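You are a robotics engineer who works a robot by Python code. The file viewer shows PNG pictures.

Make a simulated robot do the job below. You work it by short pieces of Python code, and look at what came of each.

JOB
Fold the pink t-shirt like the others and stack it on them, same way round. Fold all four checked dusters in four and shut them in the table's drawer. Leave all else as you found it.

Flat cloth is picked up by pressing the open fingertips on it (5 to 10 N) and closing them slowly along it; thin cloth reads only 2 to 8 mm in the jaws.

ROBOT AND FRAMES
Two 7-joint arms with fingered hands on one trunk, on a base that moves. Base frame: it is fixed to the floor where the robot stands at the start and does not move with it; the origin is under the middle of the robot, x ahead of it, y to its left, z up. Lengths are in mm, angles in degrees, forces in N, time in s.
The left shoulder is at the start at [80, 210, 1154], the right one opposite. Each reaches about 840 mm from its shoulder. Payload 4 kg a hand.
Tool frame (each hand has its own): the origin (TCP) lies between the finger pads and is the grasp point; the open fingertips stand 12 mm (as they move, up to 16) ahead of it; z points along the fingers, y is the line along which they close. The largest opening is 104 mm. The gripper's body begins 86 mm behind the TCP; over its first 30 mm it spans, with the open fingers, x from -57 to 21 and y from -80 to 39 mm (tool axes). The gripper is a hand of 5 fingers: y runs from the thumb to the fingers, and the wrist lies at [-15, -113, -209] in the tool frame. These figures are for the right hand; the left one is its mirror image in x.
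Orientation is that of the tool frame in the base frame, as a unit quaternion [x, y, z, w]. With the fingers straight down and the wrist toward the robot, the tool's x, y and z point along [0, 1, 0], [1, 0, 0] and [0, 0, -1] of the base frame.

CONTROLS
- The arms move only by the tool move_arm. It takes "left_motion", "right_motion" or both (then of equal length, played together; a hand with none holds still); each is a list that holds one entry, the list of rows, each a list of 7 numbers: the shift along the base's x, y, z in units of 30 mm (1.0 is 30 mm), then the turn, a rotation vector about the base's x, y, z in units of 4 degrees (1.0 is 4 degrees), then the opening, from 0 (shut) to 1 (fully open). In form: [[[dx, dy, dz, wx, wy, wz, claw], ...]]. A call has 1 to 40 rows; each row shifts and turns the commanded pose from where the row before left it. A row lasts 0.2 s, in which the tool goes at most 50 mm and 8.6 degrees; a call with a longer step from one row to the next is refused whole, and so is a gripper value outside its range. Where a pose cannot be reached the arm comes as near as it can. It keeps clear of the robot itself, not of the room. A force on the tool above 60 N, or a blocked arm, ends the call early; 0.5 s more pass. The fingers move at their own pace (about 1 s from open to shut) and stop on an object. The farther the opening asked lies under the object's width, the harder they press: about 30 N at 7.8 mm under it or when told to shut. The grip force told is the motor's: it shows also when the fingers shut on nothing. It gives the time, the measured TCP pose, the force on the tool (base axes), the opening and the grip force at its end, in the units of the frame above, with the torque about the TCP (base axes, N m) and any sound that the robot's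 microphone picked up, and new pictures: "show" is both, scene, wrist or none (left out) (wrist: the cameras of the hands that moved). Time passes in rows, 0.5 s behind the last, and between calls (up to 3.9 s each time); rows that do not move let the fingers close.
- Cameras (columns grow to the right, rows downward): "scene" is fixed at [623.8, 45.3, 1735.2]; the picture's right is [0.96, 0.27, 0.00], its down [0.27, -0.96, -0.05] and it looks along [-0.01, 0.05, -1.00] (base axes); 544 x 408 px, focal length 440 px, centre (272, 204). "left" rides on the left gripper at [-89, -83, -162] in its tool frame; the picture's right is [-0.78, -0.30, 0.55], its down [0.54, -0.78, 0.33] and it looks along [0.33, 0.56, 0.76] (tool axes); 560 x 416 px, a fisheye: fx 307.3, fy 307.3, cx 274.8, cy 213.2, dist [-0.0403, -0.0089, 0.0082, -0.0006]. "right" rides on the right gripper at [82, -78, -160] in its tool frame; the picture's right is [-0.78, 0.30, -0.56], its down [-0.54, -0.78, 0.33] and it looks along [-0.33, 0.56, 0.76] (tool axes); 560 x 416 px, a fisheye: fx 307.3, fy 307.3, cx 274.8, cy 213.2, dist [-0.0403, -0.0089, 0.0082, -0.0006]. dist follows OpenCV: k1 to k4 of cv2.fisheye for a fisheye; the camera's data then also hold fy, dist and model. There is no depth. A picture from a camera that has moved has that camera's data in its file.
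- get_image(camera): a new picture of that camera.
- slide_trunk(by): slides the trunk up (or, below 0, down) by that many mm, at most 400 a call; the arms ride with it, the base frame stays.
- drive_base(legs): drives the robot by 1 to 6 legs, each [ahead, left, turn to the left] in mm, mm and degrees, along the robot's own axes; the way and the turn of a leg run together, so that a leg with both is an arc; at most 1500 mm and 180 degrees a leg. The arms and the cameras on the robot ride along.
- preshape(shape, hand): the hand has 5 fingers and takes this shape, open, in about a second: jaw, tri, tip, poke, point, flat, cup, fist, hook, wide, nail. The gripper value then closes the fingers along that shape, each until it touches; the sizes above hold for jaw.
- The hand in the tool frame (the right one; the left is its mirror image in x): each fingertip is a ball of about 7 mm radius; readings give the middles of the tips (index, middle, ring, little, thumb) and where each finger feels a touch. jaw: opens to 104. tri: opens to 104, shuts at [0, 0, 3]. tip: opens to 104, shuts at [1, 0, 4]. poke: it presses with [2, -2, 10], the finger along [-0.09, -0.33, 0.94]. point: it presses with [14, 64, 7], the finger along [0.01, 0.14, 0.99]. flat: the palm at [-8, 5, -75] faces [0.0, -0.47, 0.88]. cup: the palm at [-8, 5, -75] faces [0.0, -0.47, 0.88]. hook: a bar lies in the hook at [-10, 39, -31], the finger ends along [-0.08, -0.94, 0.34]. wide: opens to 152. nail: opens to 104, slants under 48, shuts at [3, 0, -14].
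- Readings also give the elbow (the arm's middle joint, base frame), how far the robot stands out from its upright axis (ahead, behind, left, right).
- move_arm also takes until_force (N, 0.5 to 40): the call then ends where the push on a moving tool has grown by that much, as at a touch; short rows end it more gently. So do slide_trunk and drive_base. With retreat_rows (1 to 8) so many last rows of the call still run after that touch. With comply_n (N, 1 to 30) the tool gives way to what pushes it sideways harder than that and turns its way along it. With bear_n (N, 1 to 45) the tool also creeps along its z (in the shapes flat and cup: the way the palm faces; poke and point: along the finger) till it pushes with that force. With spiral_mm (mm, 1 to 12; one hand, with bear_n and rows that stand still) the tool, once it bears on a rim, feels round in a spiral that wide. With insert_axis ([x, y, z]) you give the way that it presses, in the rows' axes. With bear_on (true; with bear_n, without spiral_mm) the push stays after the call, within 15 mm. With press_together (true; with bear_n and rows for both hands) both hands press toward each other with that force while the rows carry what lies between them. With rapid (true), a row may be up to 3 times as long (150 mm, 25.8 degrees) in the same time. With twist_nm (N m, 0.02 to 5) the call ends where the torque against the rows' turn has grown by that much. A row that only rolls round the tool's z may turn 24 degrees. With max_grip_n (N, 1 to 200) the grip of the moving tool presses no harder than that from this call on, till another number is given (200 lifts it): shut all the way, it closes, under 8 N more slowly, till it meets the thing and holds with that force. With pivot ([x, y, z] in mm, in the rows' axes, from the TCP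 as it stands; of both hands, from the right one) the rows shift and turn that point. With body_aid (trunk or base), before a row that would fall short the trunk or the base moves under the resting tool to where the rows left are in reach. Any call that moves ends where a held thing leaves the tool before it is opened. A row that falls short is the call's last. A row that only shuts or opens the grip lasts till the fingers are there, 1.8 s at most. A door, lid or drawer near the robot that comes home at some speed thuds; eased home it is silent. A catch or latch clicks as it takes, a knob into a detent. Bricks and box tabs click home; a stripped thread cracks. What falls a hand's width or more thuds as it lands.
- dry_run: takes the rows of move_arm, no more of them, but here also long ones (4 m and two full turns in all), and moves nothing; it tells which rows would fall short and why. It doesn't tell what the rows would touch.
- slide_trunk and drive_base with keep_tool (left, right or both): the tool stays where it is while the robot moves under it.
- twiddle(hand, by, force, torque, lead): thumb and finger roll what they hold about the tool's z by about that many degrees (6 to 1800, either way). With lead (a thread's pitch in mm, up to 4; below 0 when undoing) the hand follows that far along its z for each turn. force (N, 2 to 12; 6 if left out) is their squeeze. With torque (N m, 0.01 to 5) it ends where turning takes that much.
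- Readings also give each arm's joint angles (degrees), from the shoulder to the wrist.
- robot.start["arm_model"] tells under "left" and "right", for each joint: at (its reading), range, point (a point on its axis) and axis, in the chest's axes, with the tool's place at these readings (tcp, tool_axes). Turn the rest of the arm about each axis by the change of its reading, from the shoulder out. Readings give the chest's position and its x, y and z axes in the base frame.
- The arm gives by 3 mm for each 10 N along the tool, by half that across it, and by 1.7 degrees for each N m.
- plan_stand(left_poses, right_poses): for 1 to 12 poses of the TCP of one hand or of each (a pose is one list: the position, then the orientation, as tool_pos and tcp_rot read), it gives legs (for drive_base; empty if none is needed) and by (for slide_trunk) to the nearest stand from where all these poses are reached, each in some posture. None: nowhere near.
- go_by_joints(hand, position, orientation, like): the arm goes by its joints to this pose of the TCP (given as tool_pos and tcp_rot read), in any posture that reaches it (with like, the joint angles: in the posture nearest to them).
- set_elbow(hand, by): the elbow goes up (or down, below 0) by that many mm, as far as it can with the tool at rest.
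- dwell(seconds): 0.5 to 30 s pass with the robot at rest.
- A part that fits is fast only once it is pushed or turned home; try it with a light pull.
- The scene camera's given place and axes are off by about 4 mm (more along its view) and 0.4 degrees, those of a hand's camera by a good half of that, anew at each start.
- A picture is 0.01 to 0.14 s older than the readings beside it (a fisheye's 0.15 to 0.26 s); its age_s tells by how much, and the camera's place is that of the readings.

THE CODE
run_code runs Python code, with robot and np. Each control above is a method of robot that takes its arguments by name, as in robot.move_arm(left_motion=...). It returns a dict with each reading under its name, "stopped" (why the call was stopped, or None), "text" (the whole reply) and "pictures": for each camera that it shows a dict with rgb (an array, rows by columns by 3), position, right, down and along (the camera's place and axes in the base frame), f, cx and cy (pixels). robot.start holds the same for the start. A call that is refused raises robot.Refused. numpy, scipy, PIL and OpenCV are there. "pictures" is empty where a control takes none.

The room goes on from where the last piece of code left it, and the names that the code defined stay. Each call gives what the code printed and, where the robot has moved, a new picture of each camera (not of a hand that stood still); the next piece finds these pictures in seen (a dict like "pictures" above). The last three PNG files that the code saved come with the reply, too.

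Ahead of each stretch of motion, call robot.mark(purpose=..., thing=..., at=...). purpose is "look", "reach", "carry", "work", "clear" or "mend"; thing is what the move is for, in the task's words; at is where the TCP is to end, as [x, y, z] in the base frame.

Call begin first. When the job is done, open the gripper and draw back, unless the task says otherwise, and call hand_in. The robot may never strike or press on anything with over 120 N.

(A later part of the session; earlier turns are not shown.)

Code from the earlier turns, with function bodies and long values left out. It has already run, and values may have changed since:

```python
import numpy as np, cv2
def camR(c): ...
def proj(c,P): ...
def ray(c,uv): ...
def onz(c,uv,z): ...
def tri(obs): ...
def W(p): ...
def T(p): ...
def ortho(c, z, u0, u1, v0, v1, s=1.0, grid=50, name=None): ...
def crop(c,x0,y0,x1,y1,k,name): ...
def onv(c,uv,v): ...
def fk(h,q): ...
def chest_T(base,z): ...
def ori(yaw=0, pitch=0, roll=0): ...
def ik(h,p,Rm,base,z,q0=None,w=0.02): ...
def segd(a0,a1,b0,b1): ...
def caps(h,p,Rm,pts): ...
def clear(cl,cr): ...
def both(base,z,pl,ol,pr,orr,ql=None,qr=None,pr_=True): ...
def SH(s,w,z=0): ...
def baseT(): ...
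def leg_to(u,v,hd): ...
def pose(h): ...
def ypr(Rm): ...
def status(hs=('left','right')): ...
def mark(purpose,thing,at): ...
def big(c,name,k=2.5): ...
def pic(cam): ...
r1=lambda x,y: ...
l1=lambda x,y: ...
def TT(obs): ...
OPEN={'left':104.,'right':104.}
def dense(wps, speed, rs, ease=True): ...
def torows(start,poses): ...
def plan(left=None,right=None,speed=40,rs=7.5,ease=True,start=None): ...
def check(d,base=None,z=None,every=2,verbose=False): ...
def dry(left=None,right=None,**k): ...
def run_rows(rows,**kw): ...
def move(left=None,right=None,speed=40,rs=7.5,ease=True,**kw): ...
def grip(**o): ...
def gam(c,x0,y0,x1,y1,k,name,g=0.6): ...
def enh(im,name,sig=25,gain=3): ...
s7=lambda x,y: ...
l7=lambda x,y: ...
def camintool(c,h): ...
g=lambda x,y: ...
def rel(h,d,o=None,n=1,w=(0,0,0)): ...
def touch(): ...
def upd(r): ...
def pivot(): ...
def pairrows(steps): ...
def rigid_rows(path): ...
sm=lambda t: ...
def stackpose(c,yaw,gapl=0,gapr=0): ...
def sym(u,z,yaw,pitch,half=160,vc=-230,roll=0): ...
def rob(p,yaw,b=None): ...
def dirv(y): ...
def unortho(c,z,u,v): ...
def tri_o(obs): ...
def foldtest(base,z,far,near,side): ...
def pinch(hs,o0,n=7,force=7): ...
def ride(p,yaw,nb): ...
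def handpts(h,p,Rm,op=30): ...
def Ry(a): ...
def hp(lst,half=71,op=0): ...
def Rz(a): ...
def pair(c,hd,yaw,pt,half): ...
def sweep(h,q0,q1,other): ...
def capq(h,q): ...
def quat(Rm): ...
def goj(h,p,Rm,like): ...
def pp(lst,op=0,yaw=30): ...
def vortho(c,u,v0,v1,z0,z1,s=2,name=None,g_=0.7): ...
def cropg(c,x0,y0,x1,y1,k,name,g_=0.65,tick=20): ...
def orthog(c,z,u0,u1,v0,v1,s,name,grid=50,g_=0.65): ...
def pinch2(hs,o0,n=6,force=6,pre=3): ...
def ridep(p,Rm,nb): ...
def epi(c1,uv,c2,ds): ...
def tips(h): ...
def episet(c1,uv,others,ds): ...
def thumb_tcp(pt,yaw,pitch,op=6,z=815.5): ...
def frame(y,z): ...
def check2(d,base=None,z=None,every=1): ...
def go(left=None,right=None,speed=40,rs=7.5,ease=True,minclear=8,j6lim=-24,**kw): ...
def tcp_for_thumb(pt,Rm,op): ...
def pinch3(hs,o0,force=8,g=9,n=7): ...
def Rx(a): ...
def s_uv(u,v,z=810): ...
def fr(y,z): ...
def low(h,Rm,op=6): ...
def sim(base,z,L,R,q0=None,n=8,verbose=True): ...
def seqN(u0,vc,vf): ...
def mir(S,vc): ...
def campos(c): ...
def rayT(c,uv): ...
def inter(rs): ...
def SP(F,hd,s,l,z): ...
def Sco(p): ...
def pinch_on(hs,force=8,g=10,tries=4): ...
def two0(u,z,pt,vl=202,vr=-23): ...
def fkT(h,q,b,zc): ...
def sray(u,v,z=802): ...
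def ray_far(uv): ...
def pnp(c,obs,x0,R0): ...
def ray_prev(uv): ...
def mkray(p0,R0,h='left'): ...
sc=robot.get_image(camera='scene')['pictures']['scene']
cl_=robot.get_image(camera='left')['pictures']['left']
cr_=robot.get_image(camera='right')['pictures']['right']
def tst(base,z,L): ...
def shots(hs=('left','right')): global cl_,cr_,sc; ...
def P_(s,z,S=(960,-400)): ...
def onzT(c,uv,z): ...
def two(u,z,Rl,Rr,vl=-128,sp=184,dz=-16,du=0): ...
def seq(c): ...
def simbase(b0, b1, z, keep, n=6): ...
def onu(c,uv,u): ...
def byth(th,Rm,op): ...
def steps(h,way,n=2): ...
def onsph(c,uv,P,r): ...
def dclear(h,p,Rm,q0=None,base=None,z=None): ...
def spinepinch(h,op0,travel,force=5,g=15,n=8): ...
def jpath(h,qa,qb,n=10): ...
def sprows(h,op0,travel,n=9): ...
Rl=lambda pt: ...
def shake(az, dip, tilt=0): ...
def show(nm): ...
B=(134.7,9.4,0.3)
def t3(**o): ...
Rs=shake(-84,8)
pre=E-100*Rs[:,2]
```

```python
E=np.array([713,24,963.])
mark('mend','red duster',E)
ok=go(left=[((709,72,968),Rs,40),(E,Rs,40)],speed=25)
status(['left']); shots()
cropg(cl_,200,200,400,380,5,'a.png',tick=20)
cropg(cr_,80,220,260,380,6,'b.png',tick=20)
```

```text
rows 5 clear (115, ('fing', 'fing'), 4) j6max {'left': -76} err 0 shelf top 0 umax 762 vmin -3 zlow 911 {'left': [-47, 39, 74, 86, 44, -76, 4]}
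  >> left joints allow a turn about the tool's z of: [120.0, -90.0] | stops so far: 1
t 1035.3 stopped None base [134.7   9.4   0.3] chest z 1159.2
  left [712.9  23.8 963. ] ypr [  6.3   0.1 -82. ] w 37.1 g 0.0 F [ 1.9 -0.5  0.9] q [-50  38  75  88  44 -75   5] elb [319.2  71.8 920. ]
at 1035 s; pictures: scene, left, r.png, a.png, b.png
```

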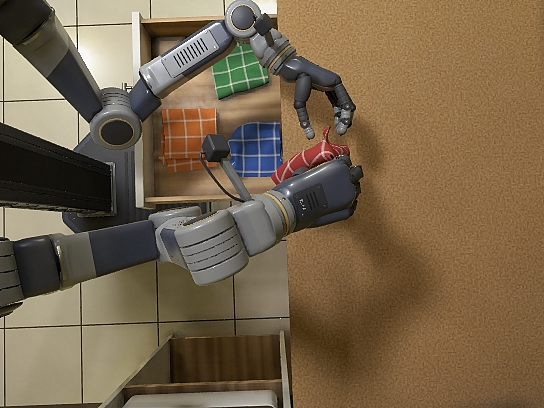

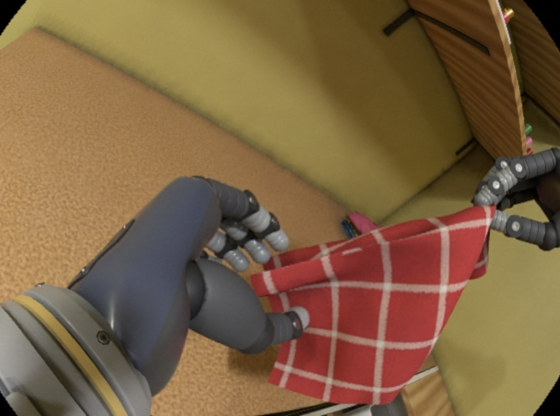

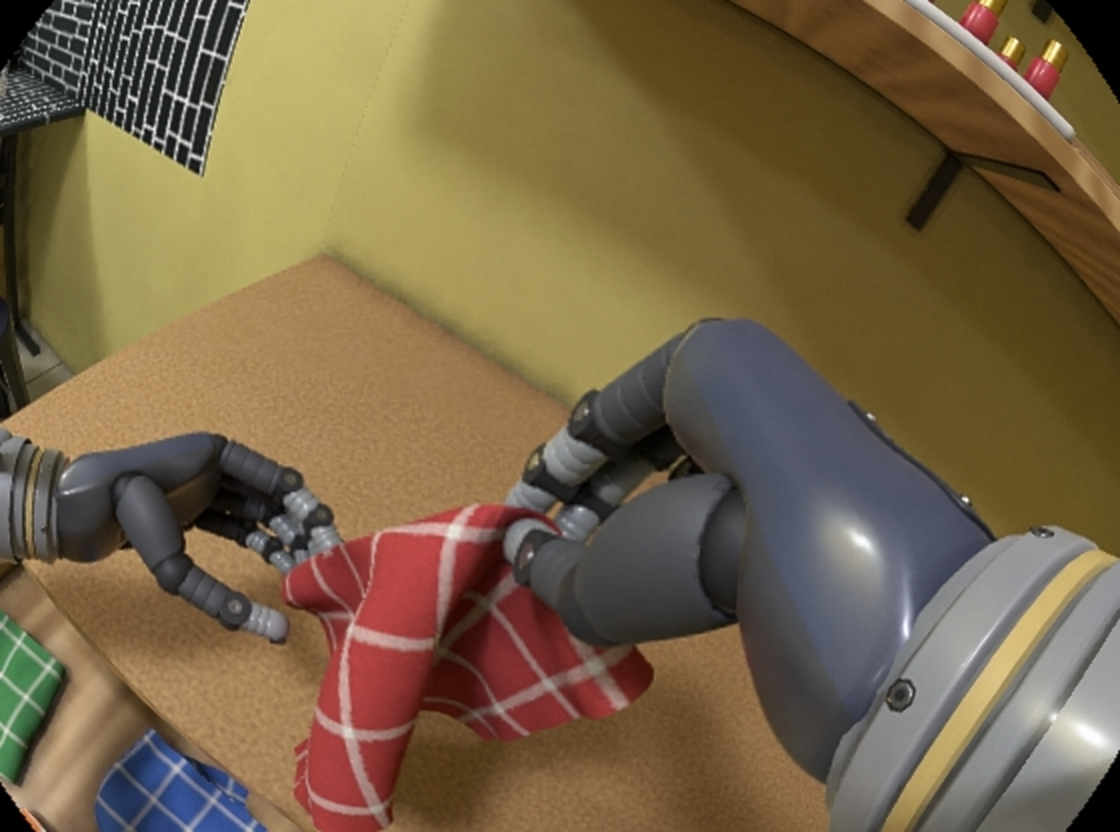

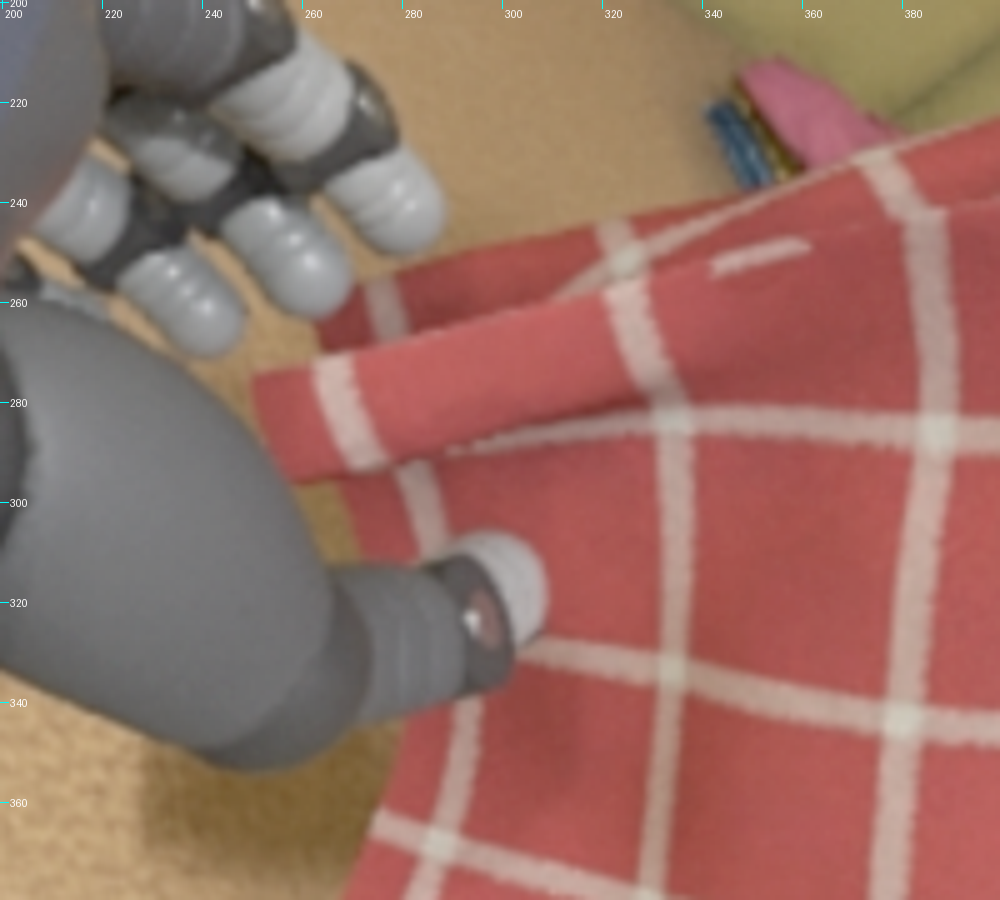

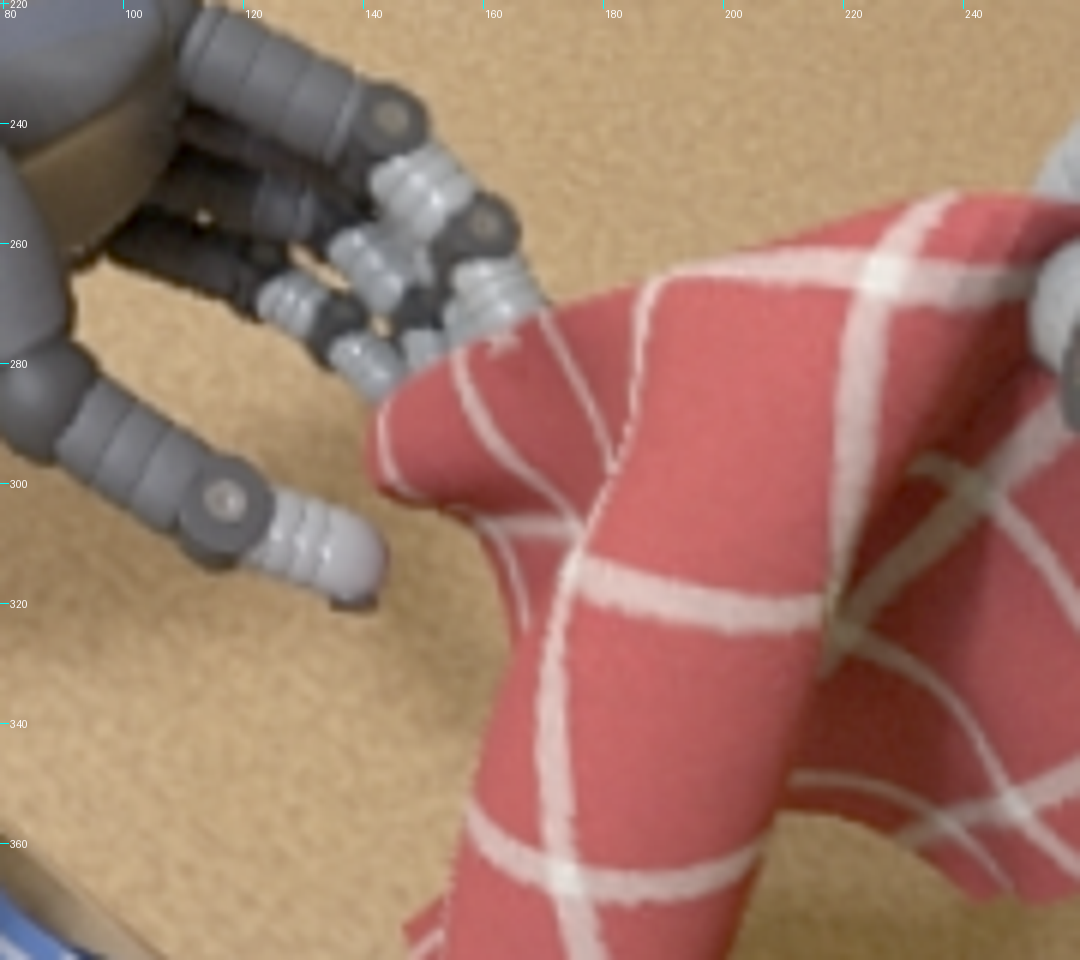

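```python
rows=steps('left',[(E+[-2,-1,0],shake(-88,8),18),(E+[-3,-1,0],shake(-92,8),0)],2)
rows=rows+[[0,0,0,0,0,0,0]]*2
print(np.round(rows,2))
upd(robot.move_arm(left_motion=[rows],max_grip_n=15,show='none')); OPEN['left']=0
status(['left']); shots()
cropg(cl_,200,200,400,380,5,'a.png',tick=20)
```

```text
[[-0.  -0.   0.   0.   0.   0.   0.3]
 [-0.  -0.   0.   0.   0.   0.   0.2]
 [-0.  -0.   0.   0.   0.   0.   0.1]
 [-0.  -0.   0.   0.   0.   0.   0. ]
 [ 0.   0.   0.   0.   0.   0.   0. ]
 [ 0.   0.   0.   0.   0.   0.   0. ]]
t 1037.6 stopped None base [134.7   9.4   0.3] chest z 1159.2
  left [710.8  23.1 963. ] ypr [  6.3  -0.  -81.9] w 8.3 g 14.7 F [ 2.6 -0.3  0.2] q [-50  38  75  89  44 -75   5] elb [317.   71.5 919. ]
at 1038 s; pictures: scene, left, l.png, r.png, a.png
```

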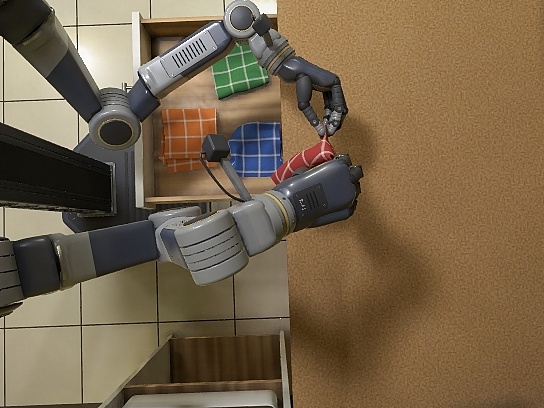

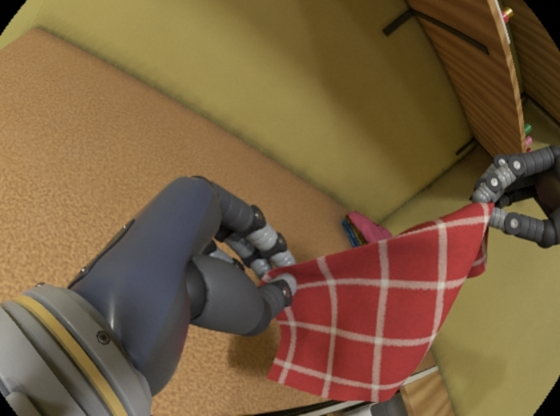

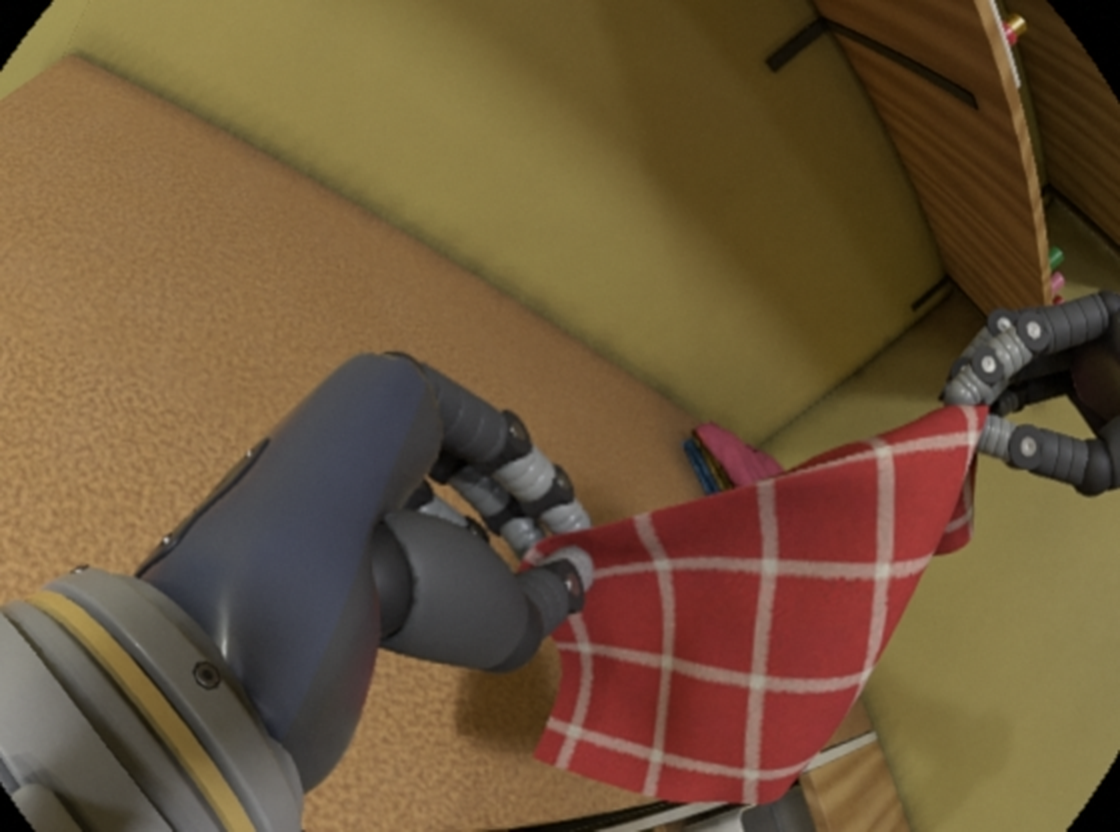

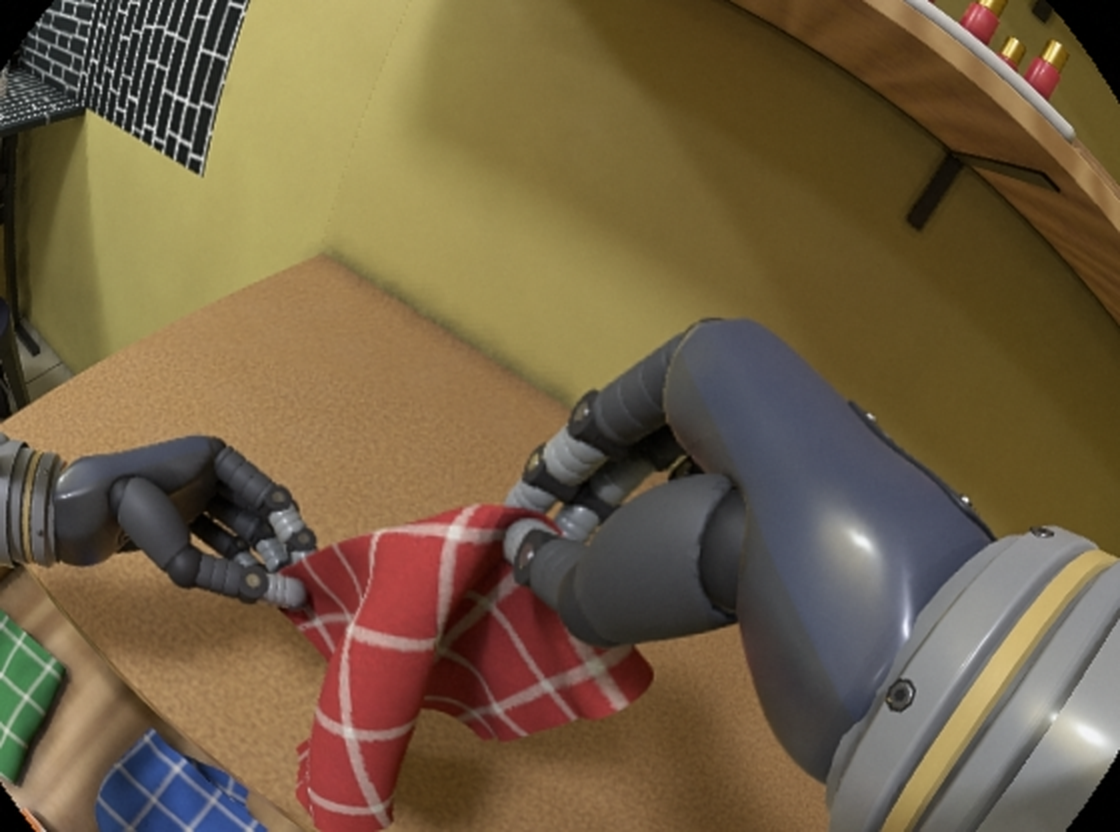

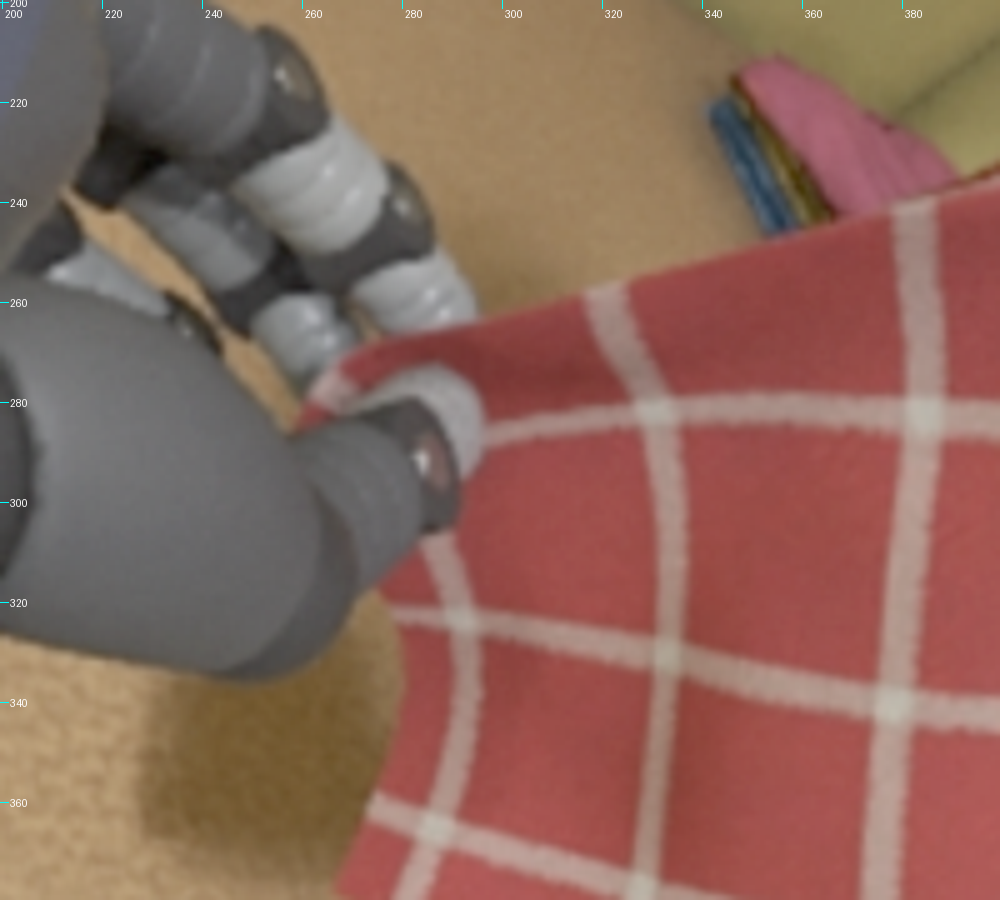

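```python
Lw=[];Rw=[]
for t in (0.33,0.66,1.0):
    th=np.radians(59*(1-t)); D=161+9*t
    pr=np.array([700+30*t,-60-2*t,1100-122*t])
    pl=pr+np.array([11*(1-t),D*np.cos(th),-D*np.sin(th)])
    Lw.append((pl,ori(6*(1-t),14*t,-82+64*t),0)); Rw.append((pr,ori(12*(1-t),20-6*t,15+3*t),0))
    print(pl,pr)
mark('mend','red duster',Lw[-1][0])
ok=go(left=Lw,right=Rw,speed=25,rs=6)
status(); shots()
```

```text
[717.3  65.8 955.4] [ 709.9  -60.7 1059.7]
[723.5  95.5 962.2] [ 719.8  -61.3 1019.5]
[730. 108. 978.] [730. -62. 978.]
rows 12 clear (63, ('cam', 'cam'), 11) j6max {'left': -77, 'right': -82} err 0 shelf top 0 umax 772 vmin -263 zlow 913 {'left': [-34, 45, 40, 98, -5, -84, -7], 'right': [-15, 38, 7, 97, 4, -82, 13]}
  >> left joints allow a turn about the tool's z of: [190.0, -180.0] | right joints allow a turn about the tool's z of: [180.0, -190.0] | stops so far: 1
t 1041.6 stopped None base [134.7   9.4   0.3] chest z 1159.6
  left [729.8 107.8 978.3] ypr [  0.1  14.1 -18.2] w 7.1 g 15.6 F [ 1.7 -1.1 -0.2] q [-35  44  39 100  -5 -84  -6] elb [369.5 100.9 932. ]
  right [730.2 -60.8 977.4] ypr [ 0.1 14.1 18.3] w 3.1 g 15.2 F [-1.1  5.  -0.6] q [-14  37   7 100   5 -83  12] elb [ 377.1 -153.6  908. ]
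at 1042 s; pictures: scene, right, left, s.png, l.png, r.png
```

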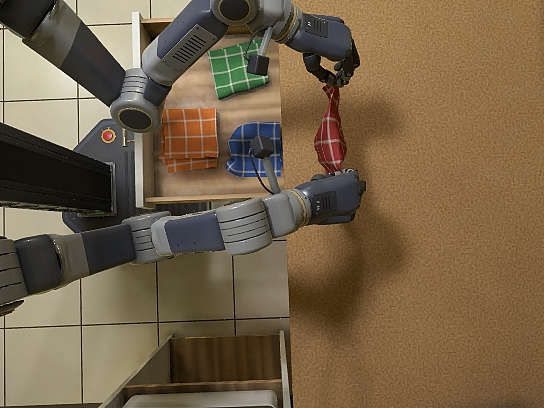

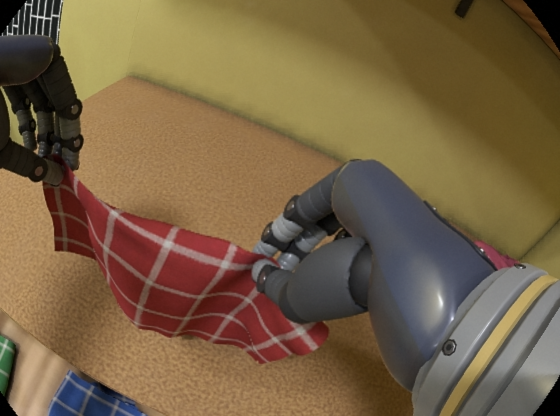

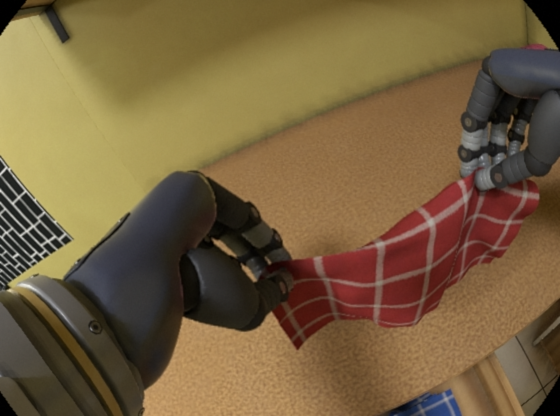

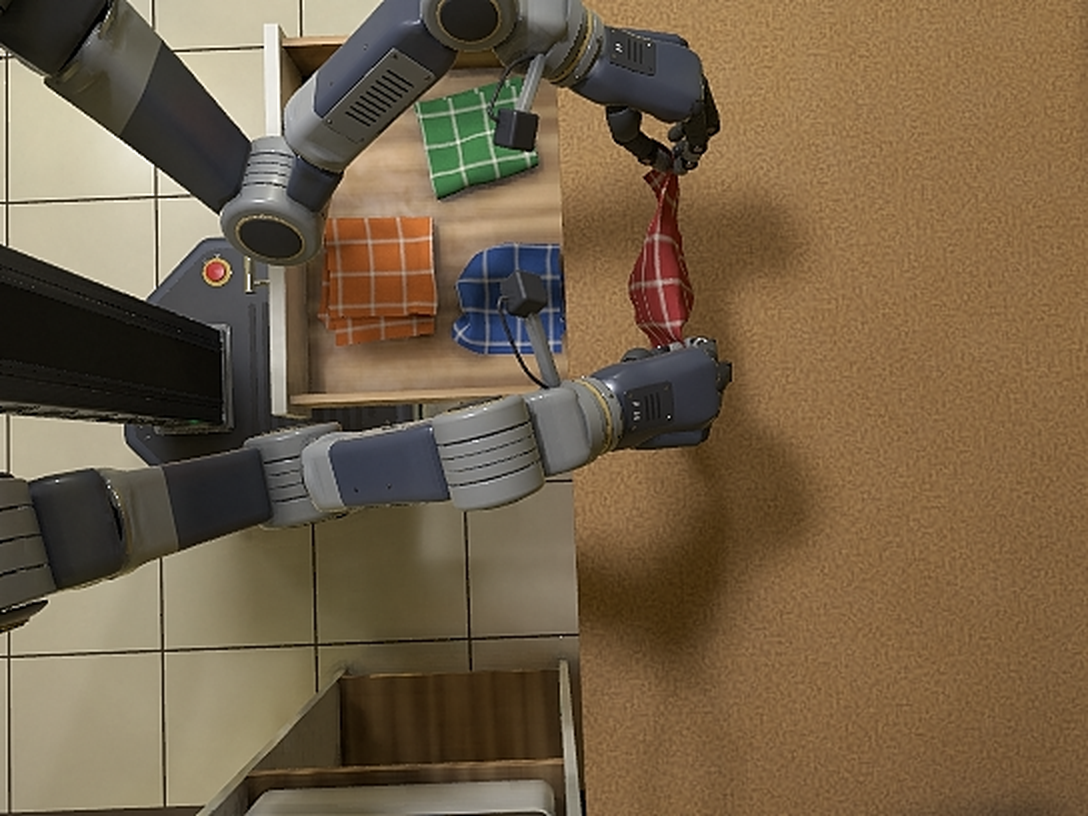

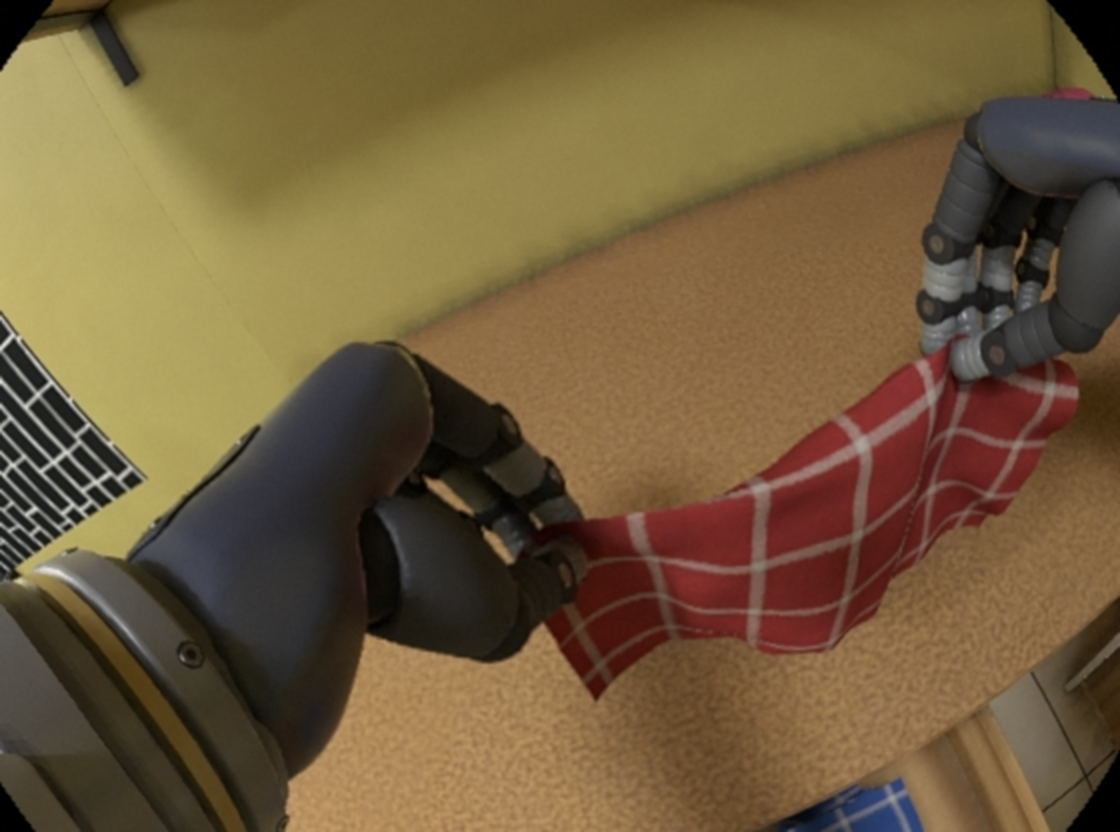

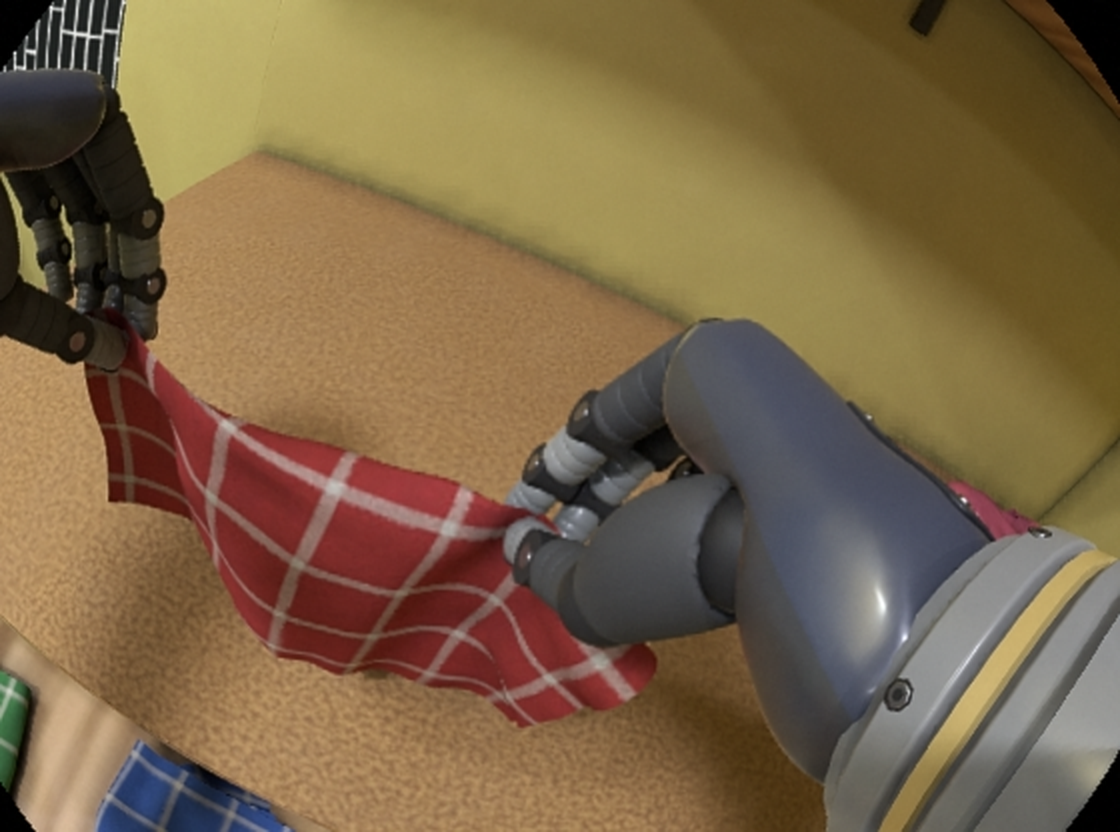

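```python
cropg(cl_,255,155,555,365,4,'a.png',tick=20)
cropg(cr_,30,145,340,375,4,'b.png',tick=20)
cropg(sc,305,75,365,185,9,'c.png',tick=10)
print('t5s4',t3(r=(113,214),l=(381,244)))
print('O',t3(r=(168,245),l=(432,221)))
print('t3s4',t3(r=(226,263),l=(466,198)))
print('corner L near',t3(r=(55,250),l=(299,349)))
print('corner R near',t3(r=(262,363),l=(503,256)))
print('hem t5',t3(r=(110,280),l=(378,322)),'hem t4',t3(r=(138,327),l=(414,324)))
print('R fold end',t3(r=(328,331),l=(536,184)), 's4 end', t3(r=(315,349),l=(539,196)))
```

```text
t5s4 (array([709.3,  40.5, 990.8]), [0.1, 0.1])
O (array([710.7,   2.5, 986.2]), [0.2, 0.2])
t3s4 (array([717.4, -32.2, 982.9]), [0.8, 0.8])
corner L near (array([714.3, 125.4, 881. ]), [0.2, 0.2])
corner R near (array([706.5, -94.9, 875.6]), [1.2, 1.2])
hem t5 (array([706.9,  52.5, 897. ]), [4.2, 4.2]) hem t4 (array([697.8,  19.2, 860.5]), [0.1, 0.1])
R fold end (array([ 705.3, -108.4,  969.5]), [2.2, 2.2]) s4 end (array([ 694.9, -104.4,  964.2]), [0.0, 0.0])
at 1042 s; pictures: a.png, b.png, c.png
```

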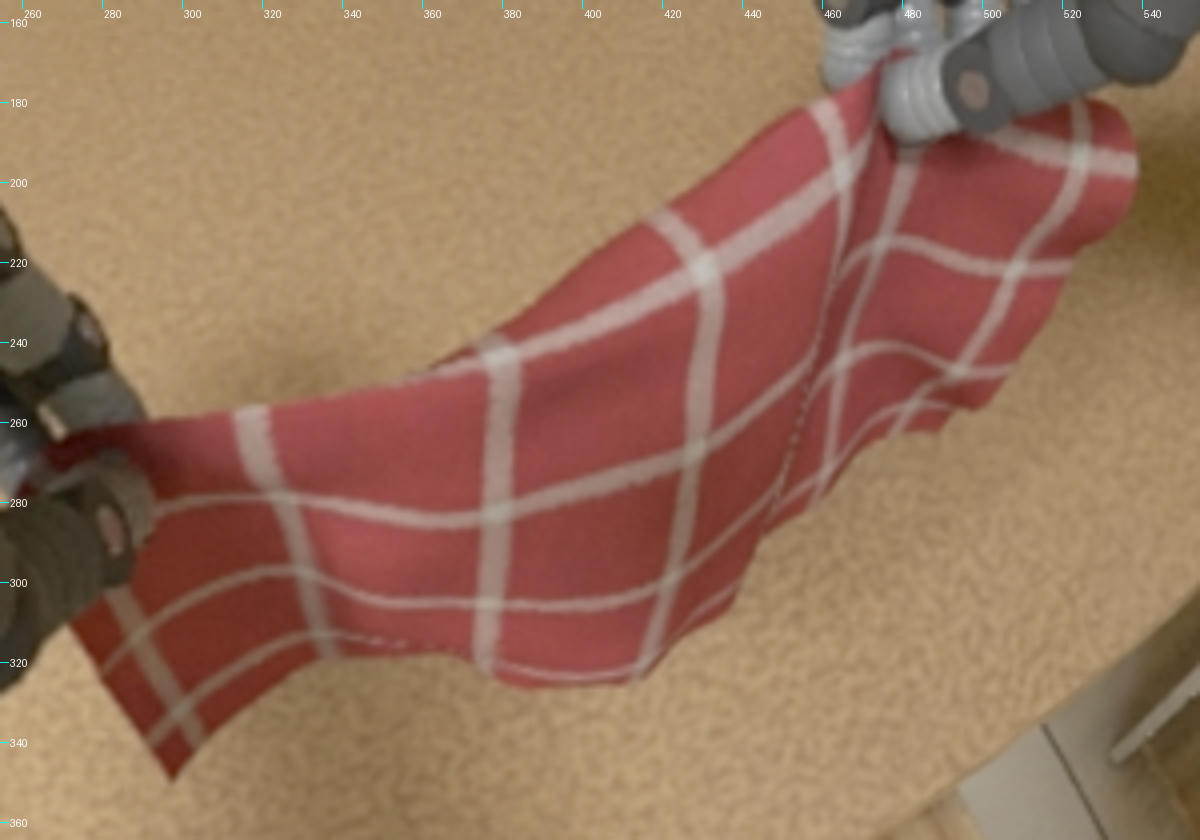

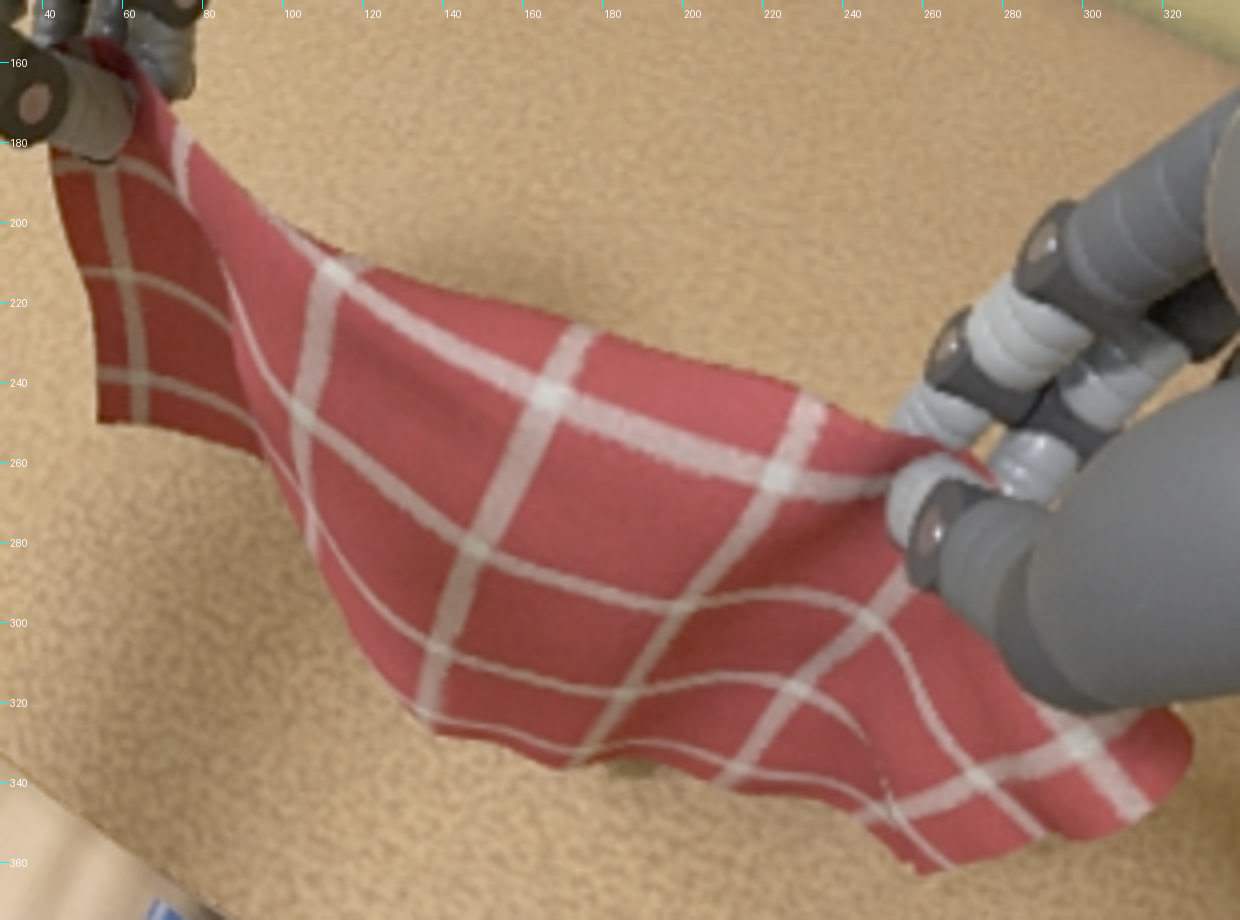

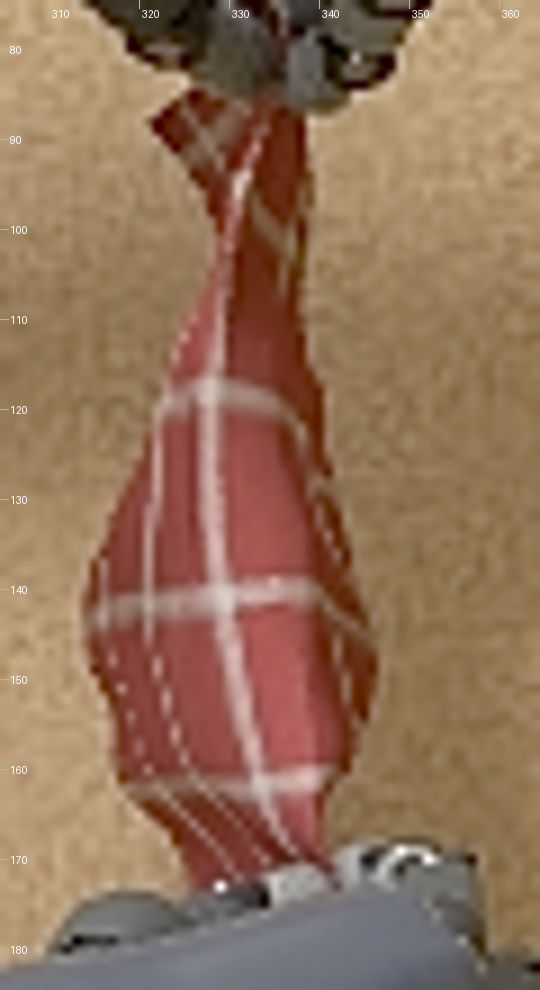

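```python
prof=[(775,962,16),(797,930,20),(775,898,24),(728,860,28),(682,833,30),(648,821,31),(630,818,32)]
Lw=[(np.array([u,110,z],float),ori(0,p,-24),0) for u,z,p in prof]
Rw=[(np.array([u-2,-63,z-2],float),ori(0,p,7),0) for u,z,p in prof]
print(low('left',Lw[-1][1]),low('right',Rw[-1][1]))
o=sim(B,1160,[w[:2] for w in Lw],[w[:2] for w in Rw])
print(dclear('left',Lw[-1][0],Lw[-1][1],q0=o['left']),dclear('right',Rw[-1][0],Rw[-1][1],q0=o['right']))
```

```text
[-3, -9, -11, -5, -15, 39, 34, 29, 27, 58, 78, 21, 41] [-4, -6, -5, 6, -15, 40, 39, 38, 42, 76, 82, 40, 46]
0 clr 52 ('cam', 'cam') err [0, 0] top 0 um 816 [[-30, 47, 42, 87, 3, -75, -11], [-15, 42, 2, 87, -7, -76, 13]]
1 clr 52 ('cam', 'cam') err [0, 0] top 0 um 835 [[-29, 43, 44, 82, 8, -65, -16], [-15, 38, 2, 83, -7, -64, 13]]
2 clr 52 ('cam', 'cam') err [0, 0] top 0 um 832 [[-33, 34, 46, 86, 16, -57, -18], [-16, 28, 2, 88, -9, -55, 16]]
3 clr 52 ('cam', 'cam') err [0, 0] top 0 um 803 [[-41, 18, 48, 94, 26, -47, -19], [-18, 14, 1, 95, -14, -46, 21]]
4 clr 52 ('cam', 'cam') err [0, 0] top 0 um 753 [[-48, 3, 47, 99, 31, -36, -13], [-20, 3, 0, 101, -21, -39, 28]]
5 clr 52 ('cam', 'cam') err [0, 0] top 0 um 707 [[-50, -8, 42, 103, 30, -28, -4], [-21, -4, -1, 105, -27, -36, 35]]
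6 clr 52 ('cam', 'cam') err [0, 0] top 0 um 675 [[-49, -13, 37, 105, 27, -23, 2], [-22, -8, -3, 107, -32, -34, 40]]
({'front': (75, 'fore'), 'Lwall': (114, 'fore'), 'Rwall': (161, 'fing'), 'table': (-11, 'fing')}, [-49, -13, 37, 105, 27, -23, 2], 0) ({'front': (99, 'fore'), 'Lwall': (348, 'cam'), 'Rwall': (30, 'fing'), 'table': (-10, 'fing')}, [-22, -8, -3, 107, -32, -35, 40], 0)
at 1042 s; pictures: none, as the robot has not moved
```

```python
prof=[(775,962,16),(797,930,20),(775,898,24),(728,860,27),(682,833,29),(648,821,29),(630,818,29)]
Lw=[(np.array([u,110,z],float),ori(0,p,-24),0) for u,z,p in prof]
Rw=[(np.array([u-2,-63,z-2],float),ori(0,p,7),0) for u,z,p in prof]
mark('mend','red duster',Lw[-1][0])
ok=go(left=Lw,right=Rw,speed=20,rs=5,j6lim=-18)
status(); shots()
orthog(sc,803,560,820,-190,190,3,'a.png')
```

```text
rows 16 clear (52, ('cam', 'cam'), 2) j6max {'left': -29, 'right': -39} err 0 shelf top 0 umax 834 vmin -283 zlow 820 {'left': [-47, -11, 38, 106, 26, -29, 2], 'right': [-22, -7, -2, 107, -27, -39, 35]}
  >> left joints allow a turn about the tool's z of: [60.0, -270.0] | right joints allow a turn about the tool's z of: [270.0, -10.0] | stops so far: 1
t 1045.4 stopped None base [134.8   9.3   0.3] chest z 1159.8
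  left [629.8 110.1 818.4] ypr [ -0.1  28.9 -23.7] w 7.1 g 14.9 F [ 2.5 -0.8  0.4] q [-52 -13  40 107  22 -28   8] elb [152.8 279.7 871. ]
  right [627.4 -62.9 816.8] ypr [-0.2 28.8  6.8] w 3.1 g 15.1 F [-1.3  3.1  1.3] q [-22  -8  -2 109 -27 -40  36] elb [ 162.2 -221.2  865. ]
at 1045 s; pictures: scene, right, left, l.png, r.png, a.png
```

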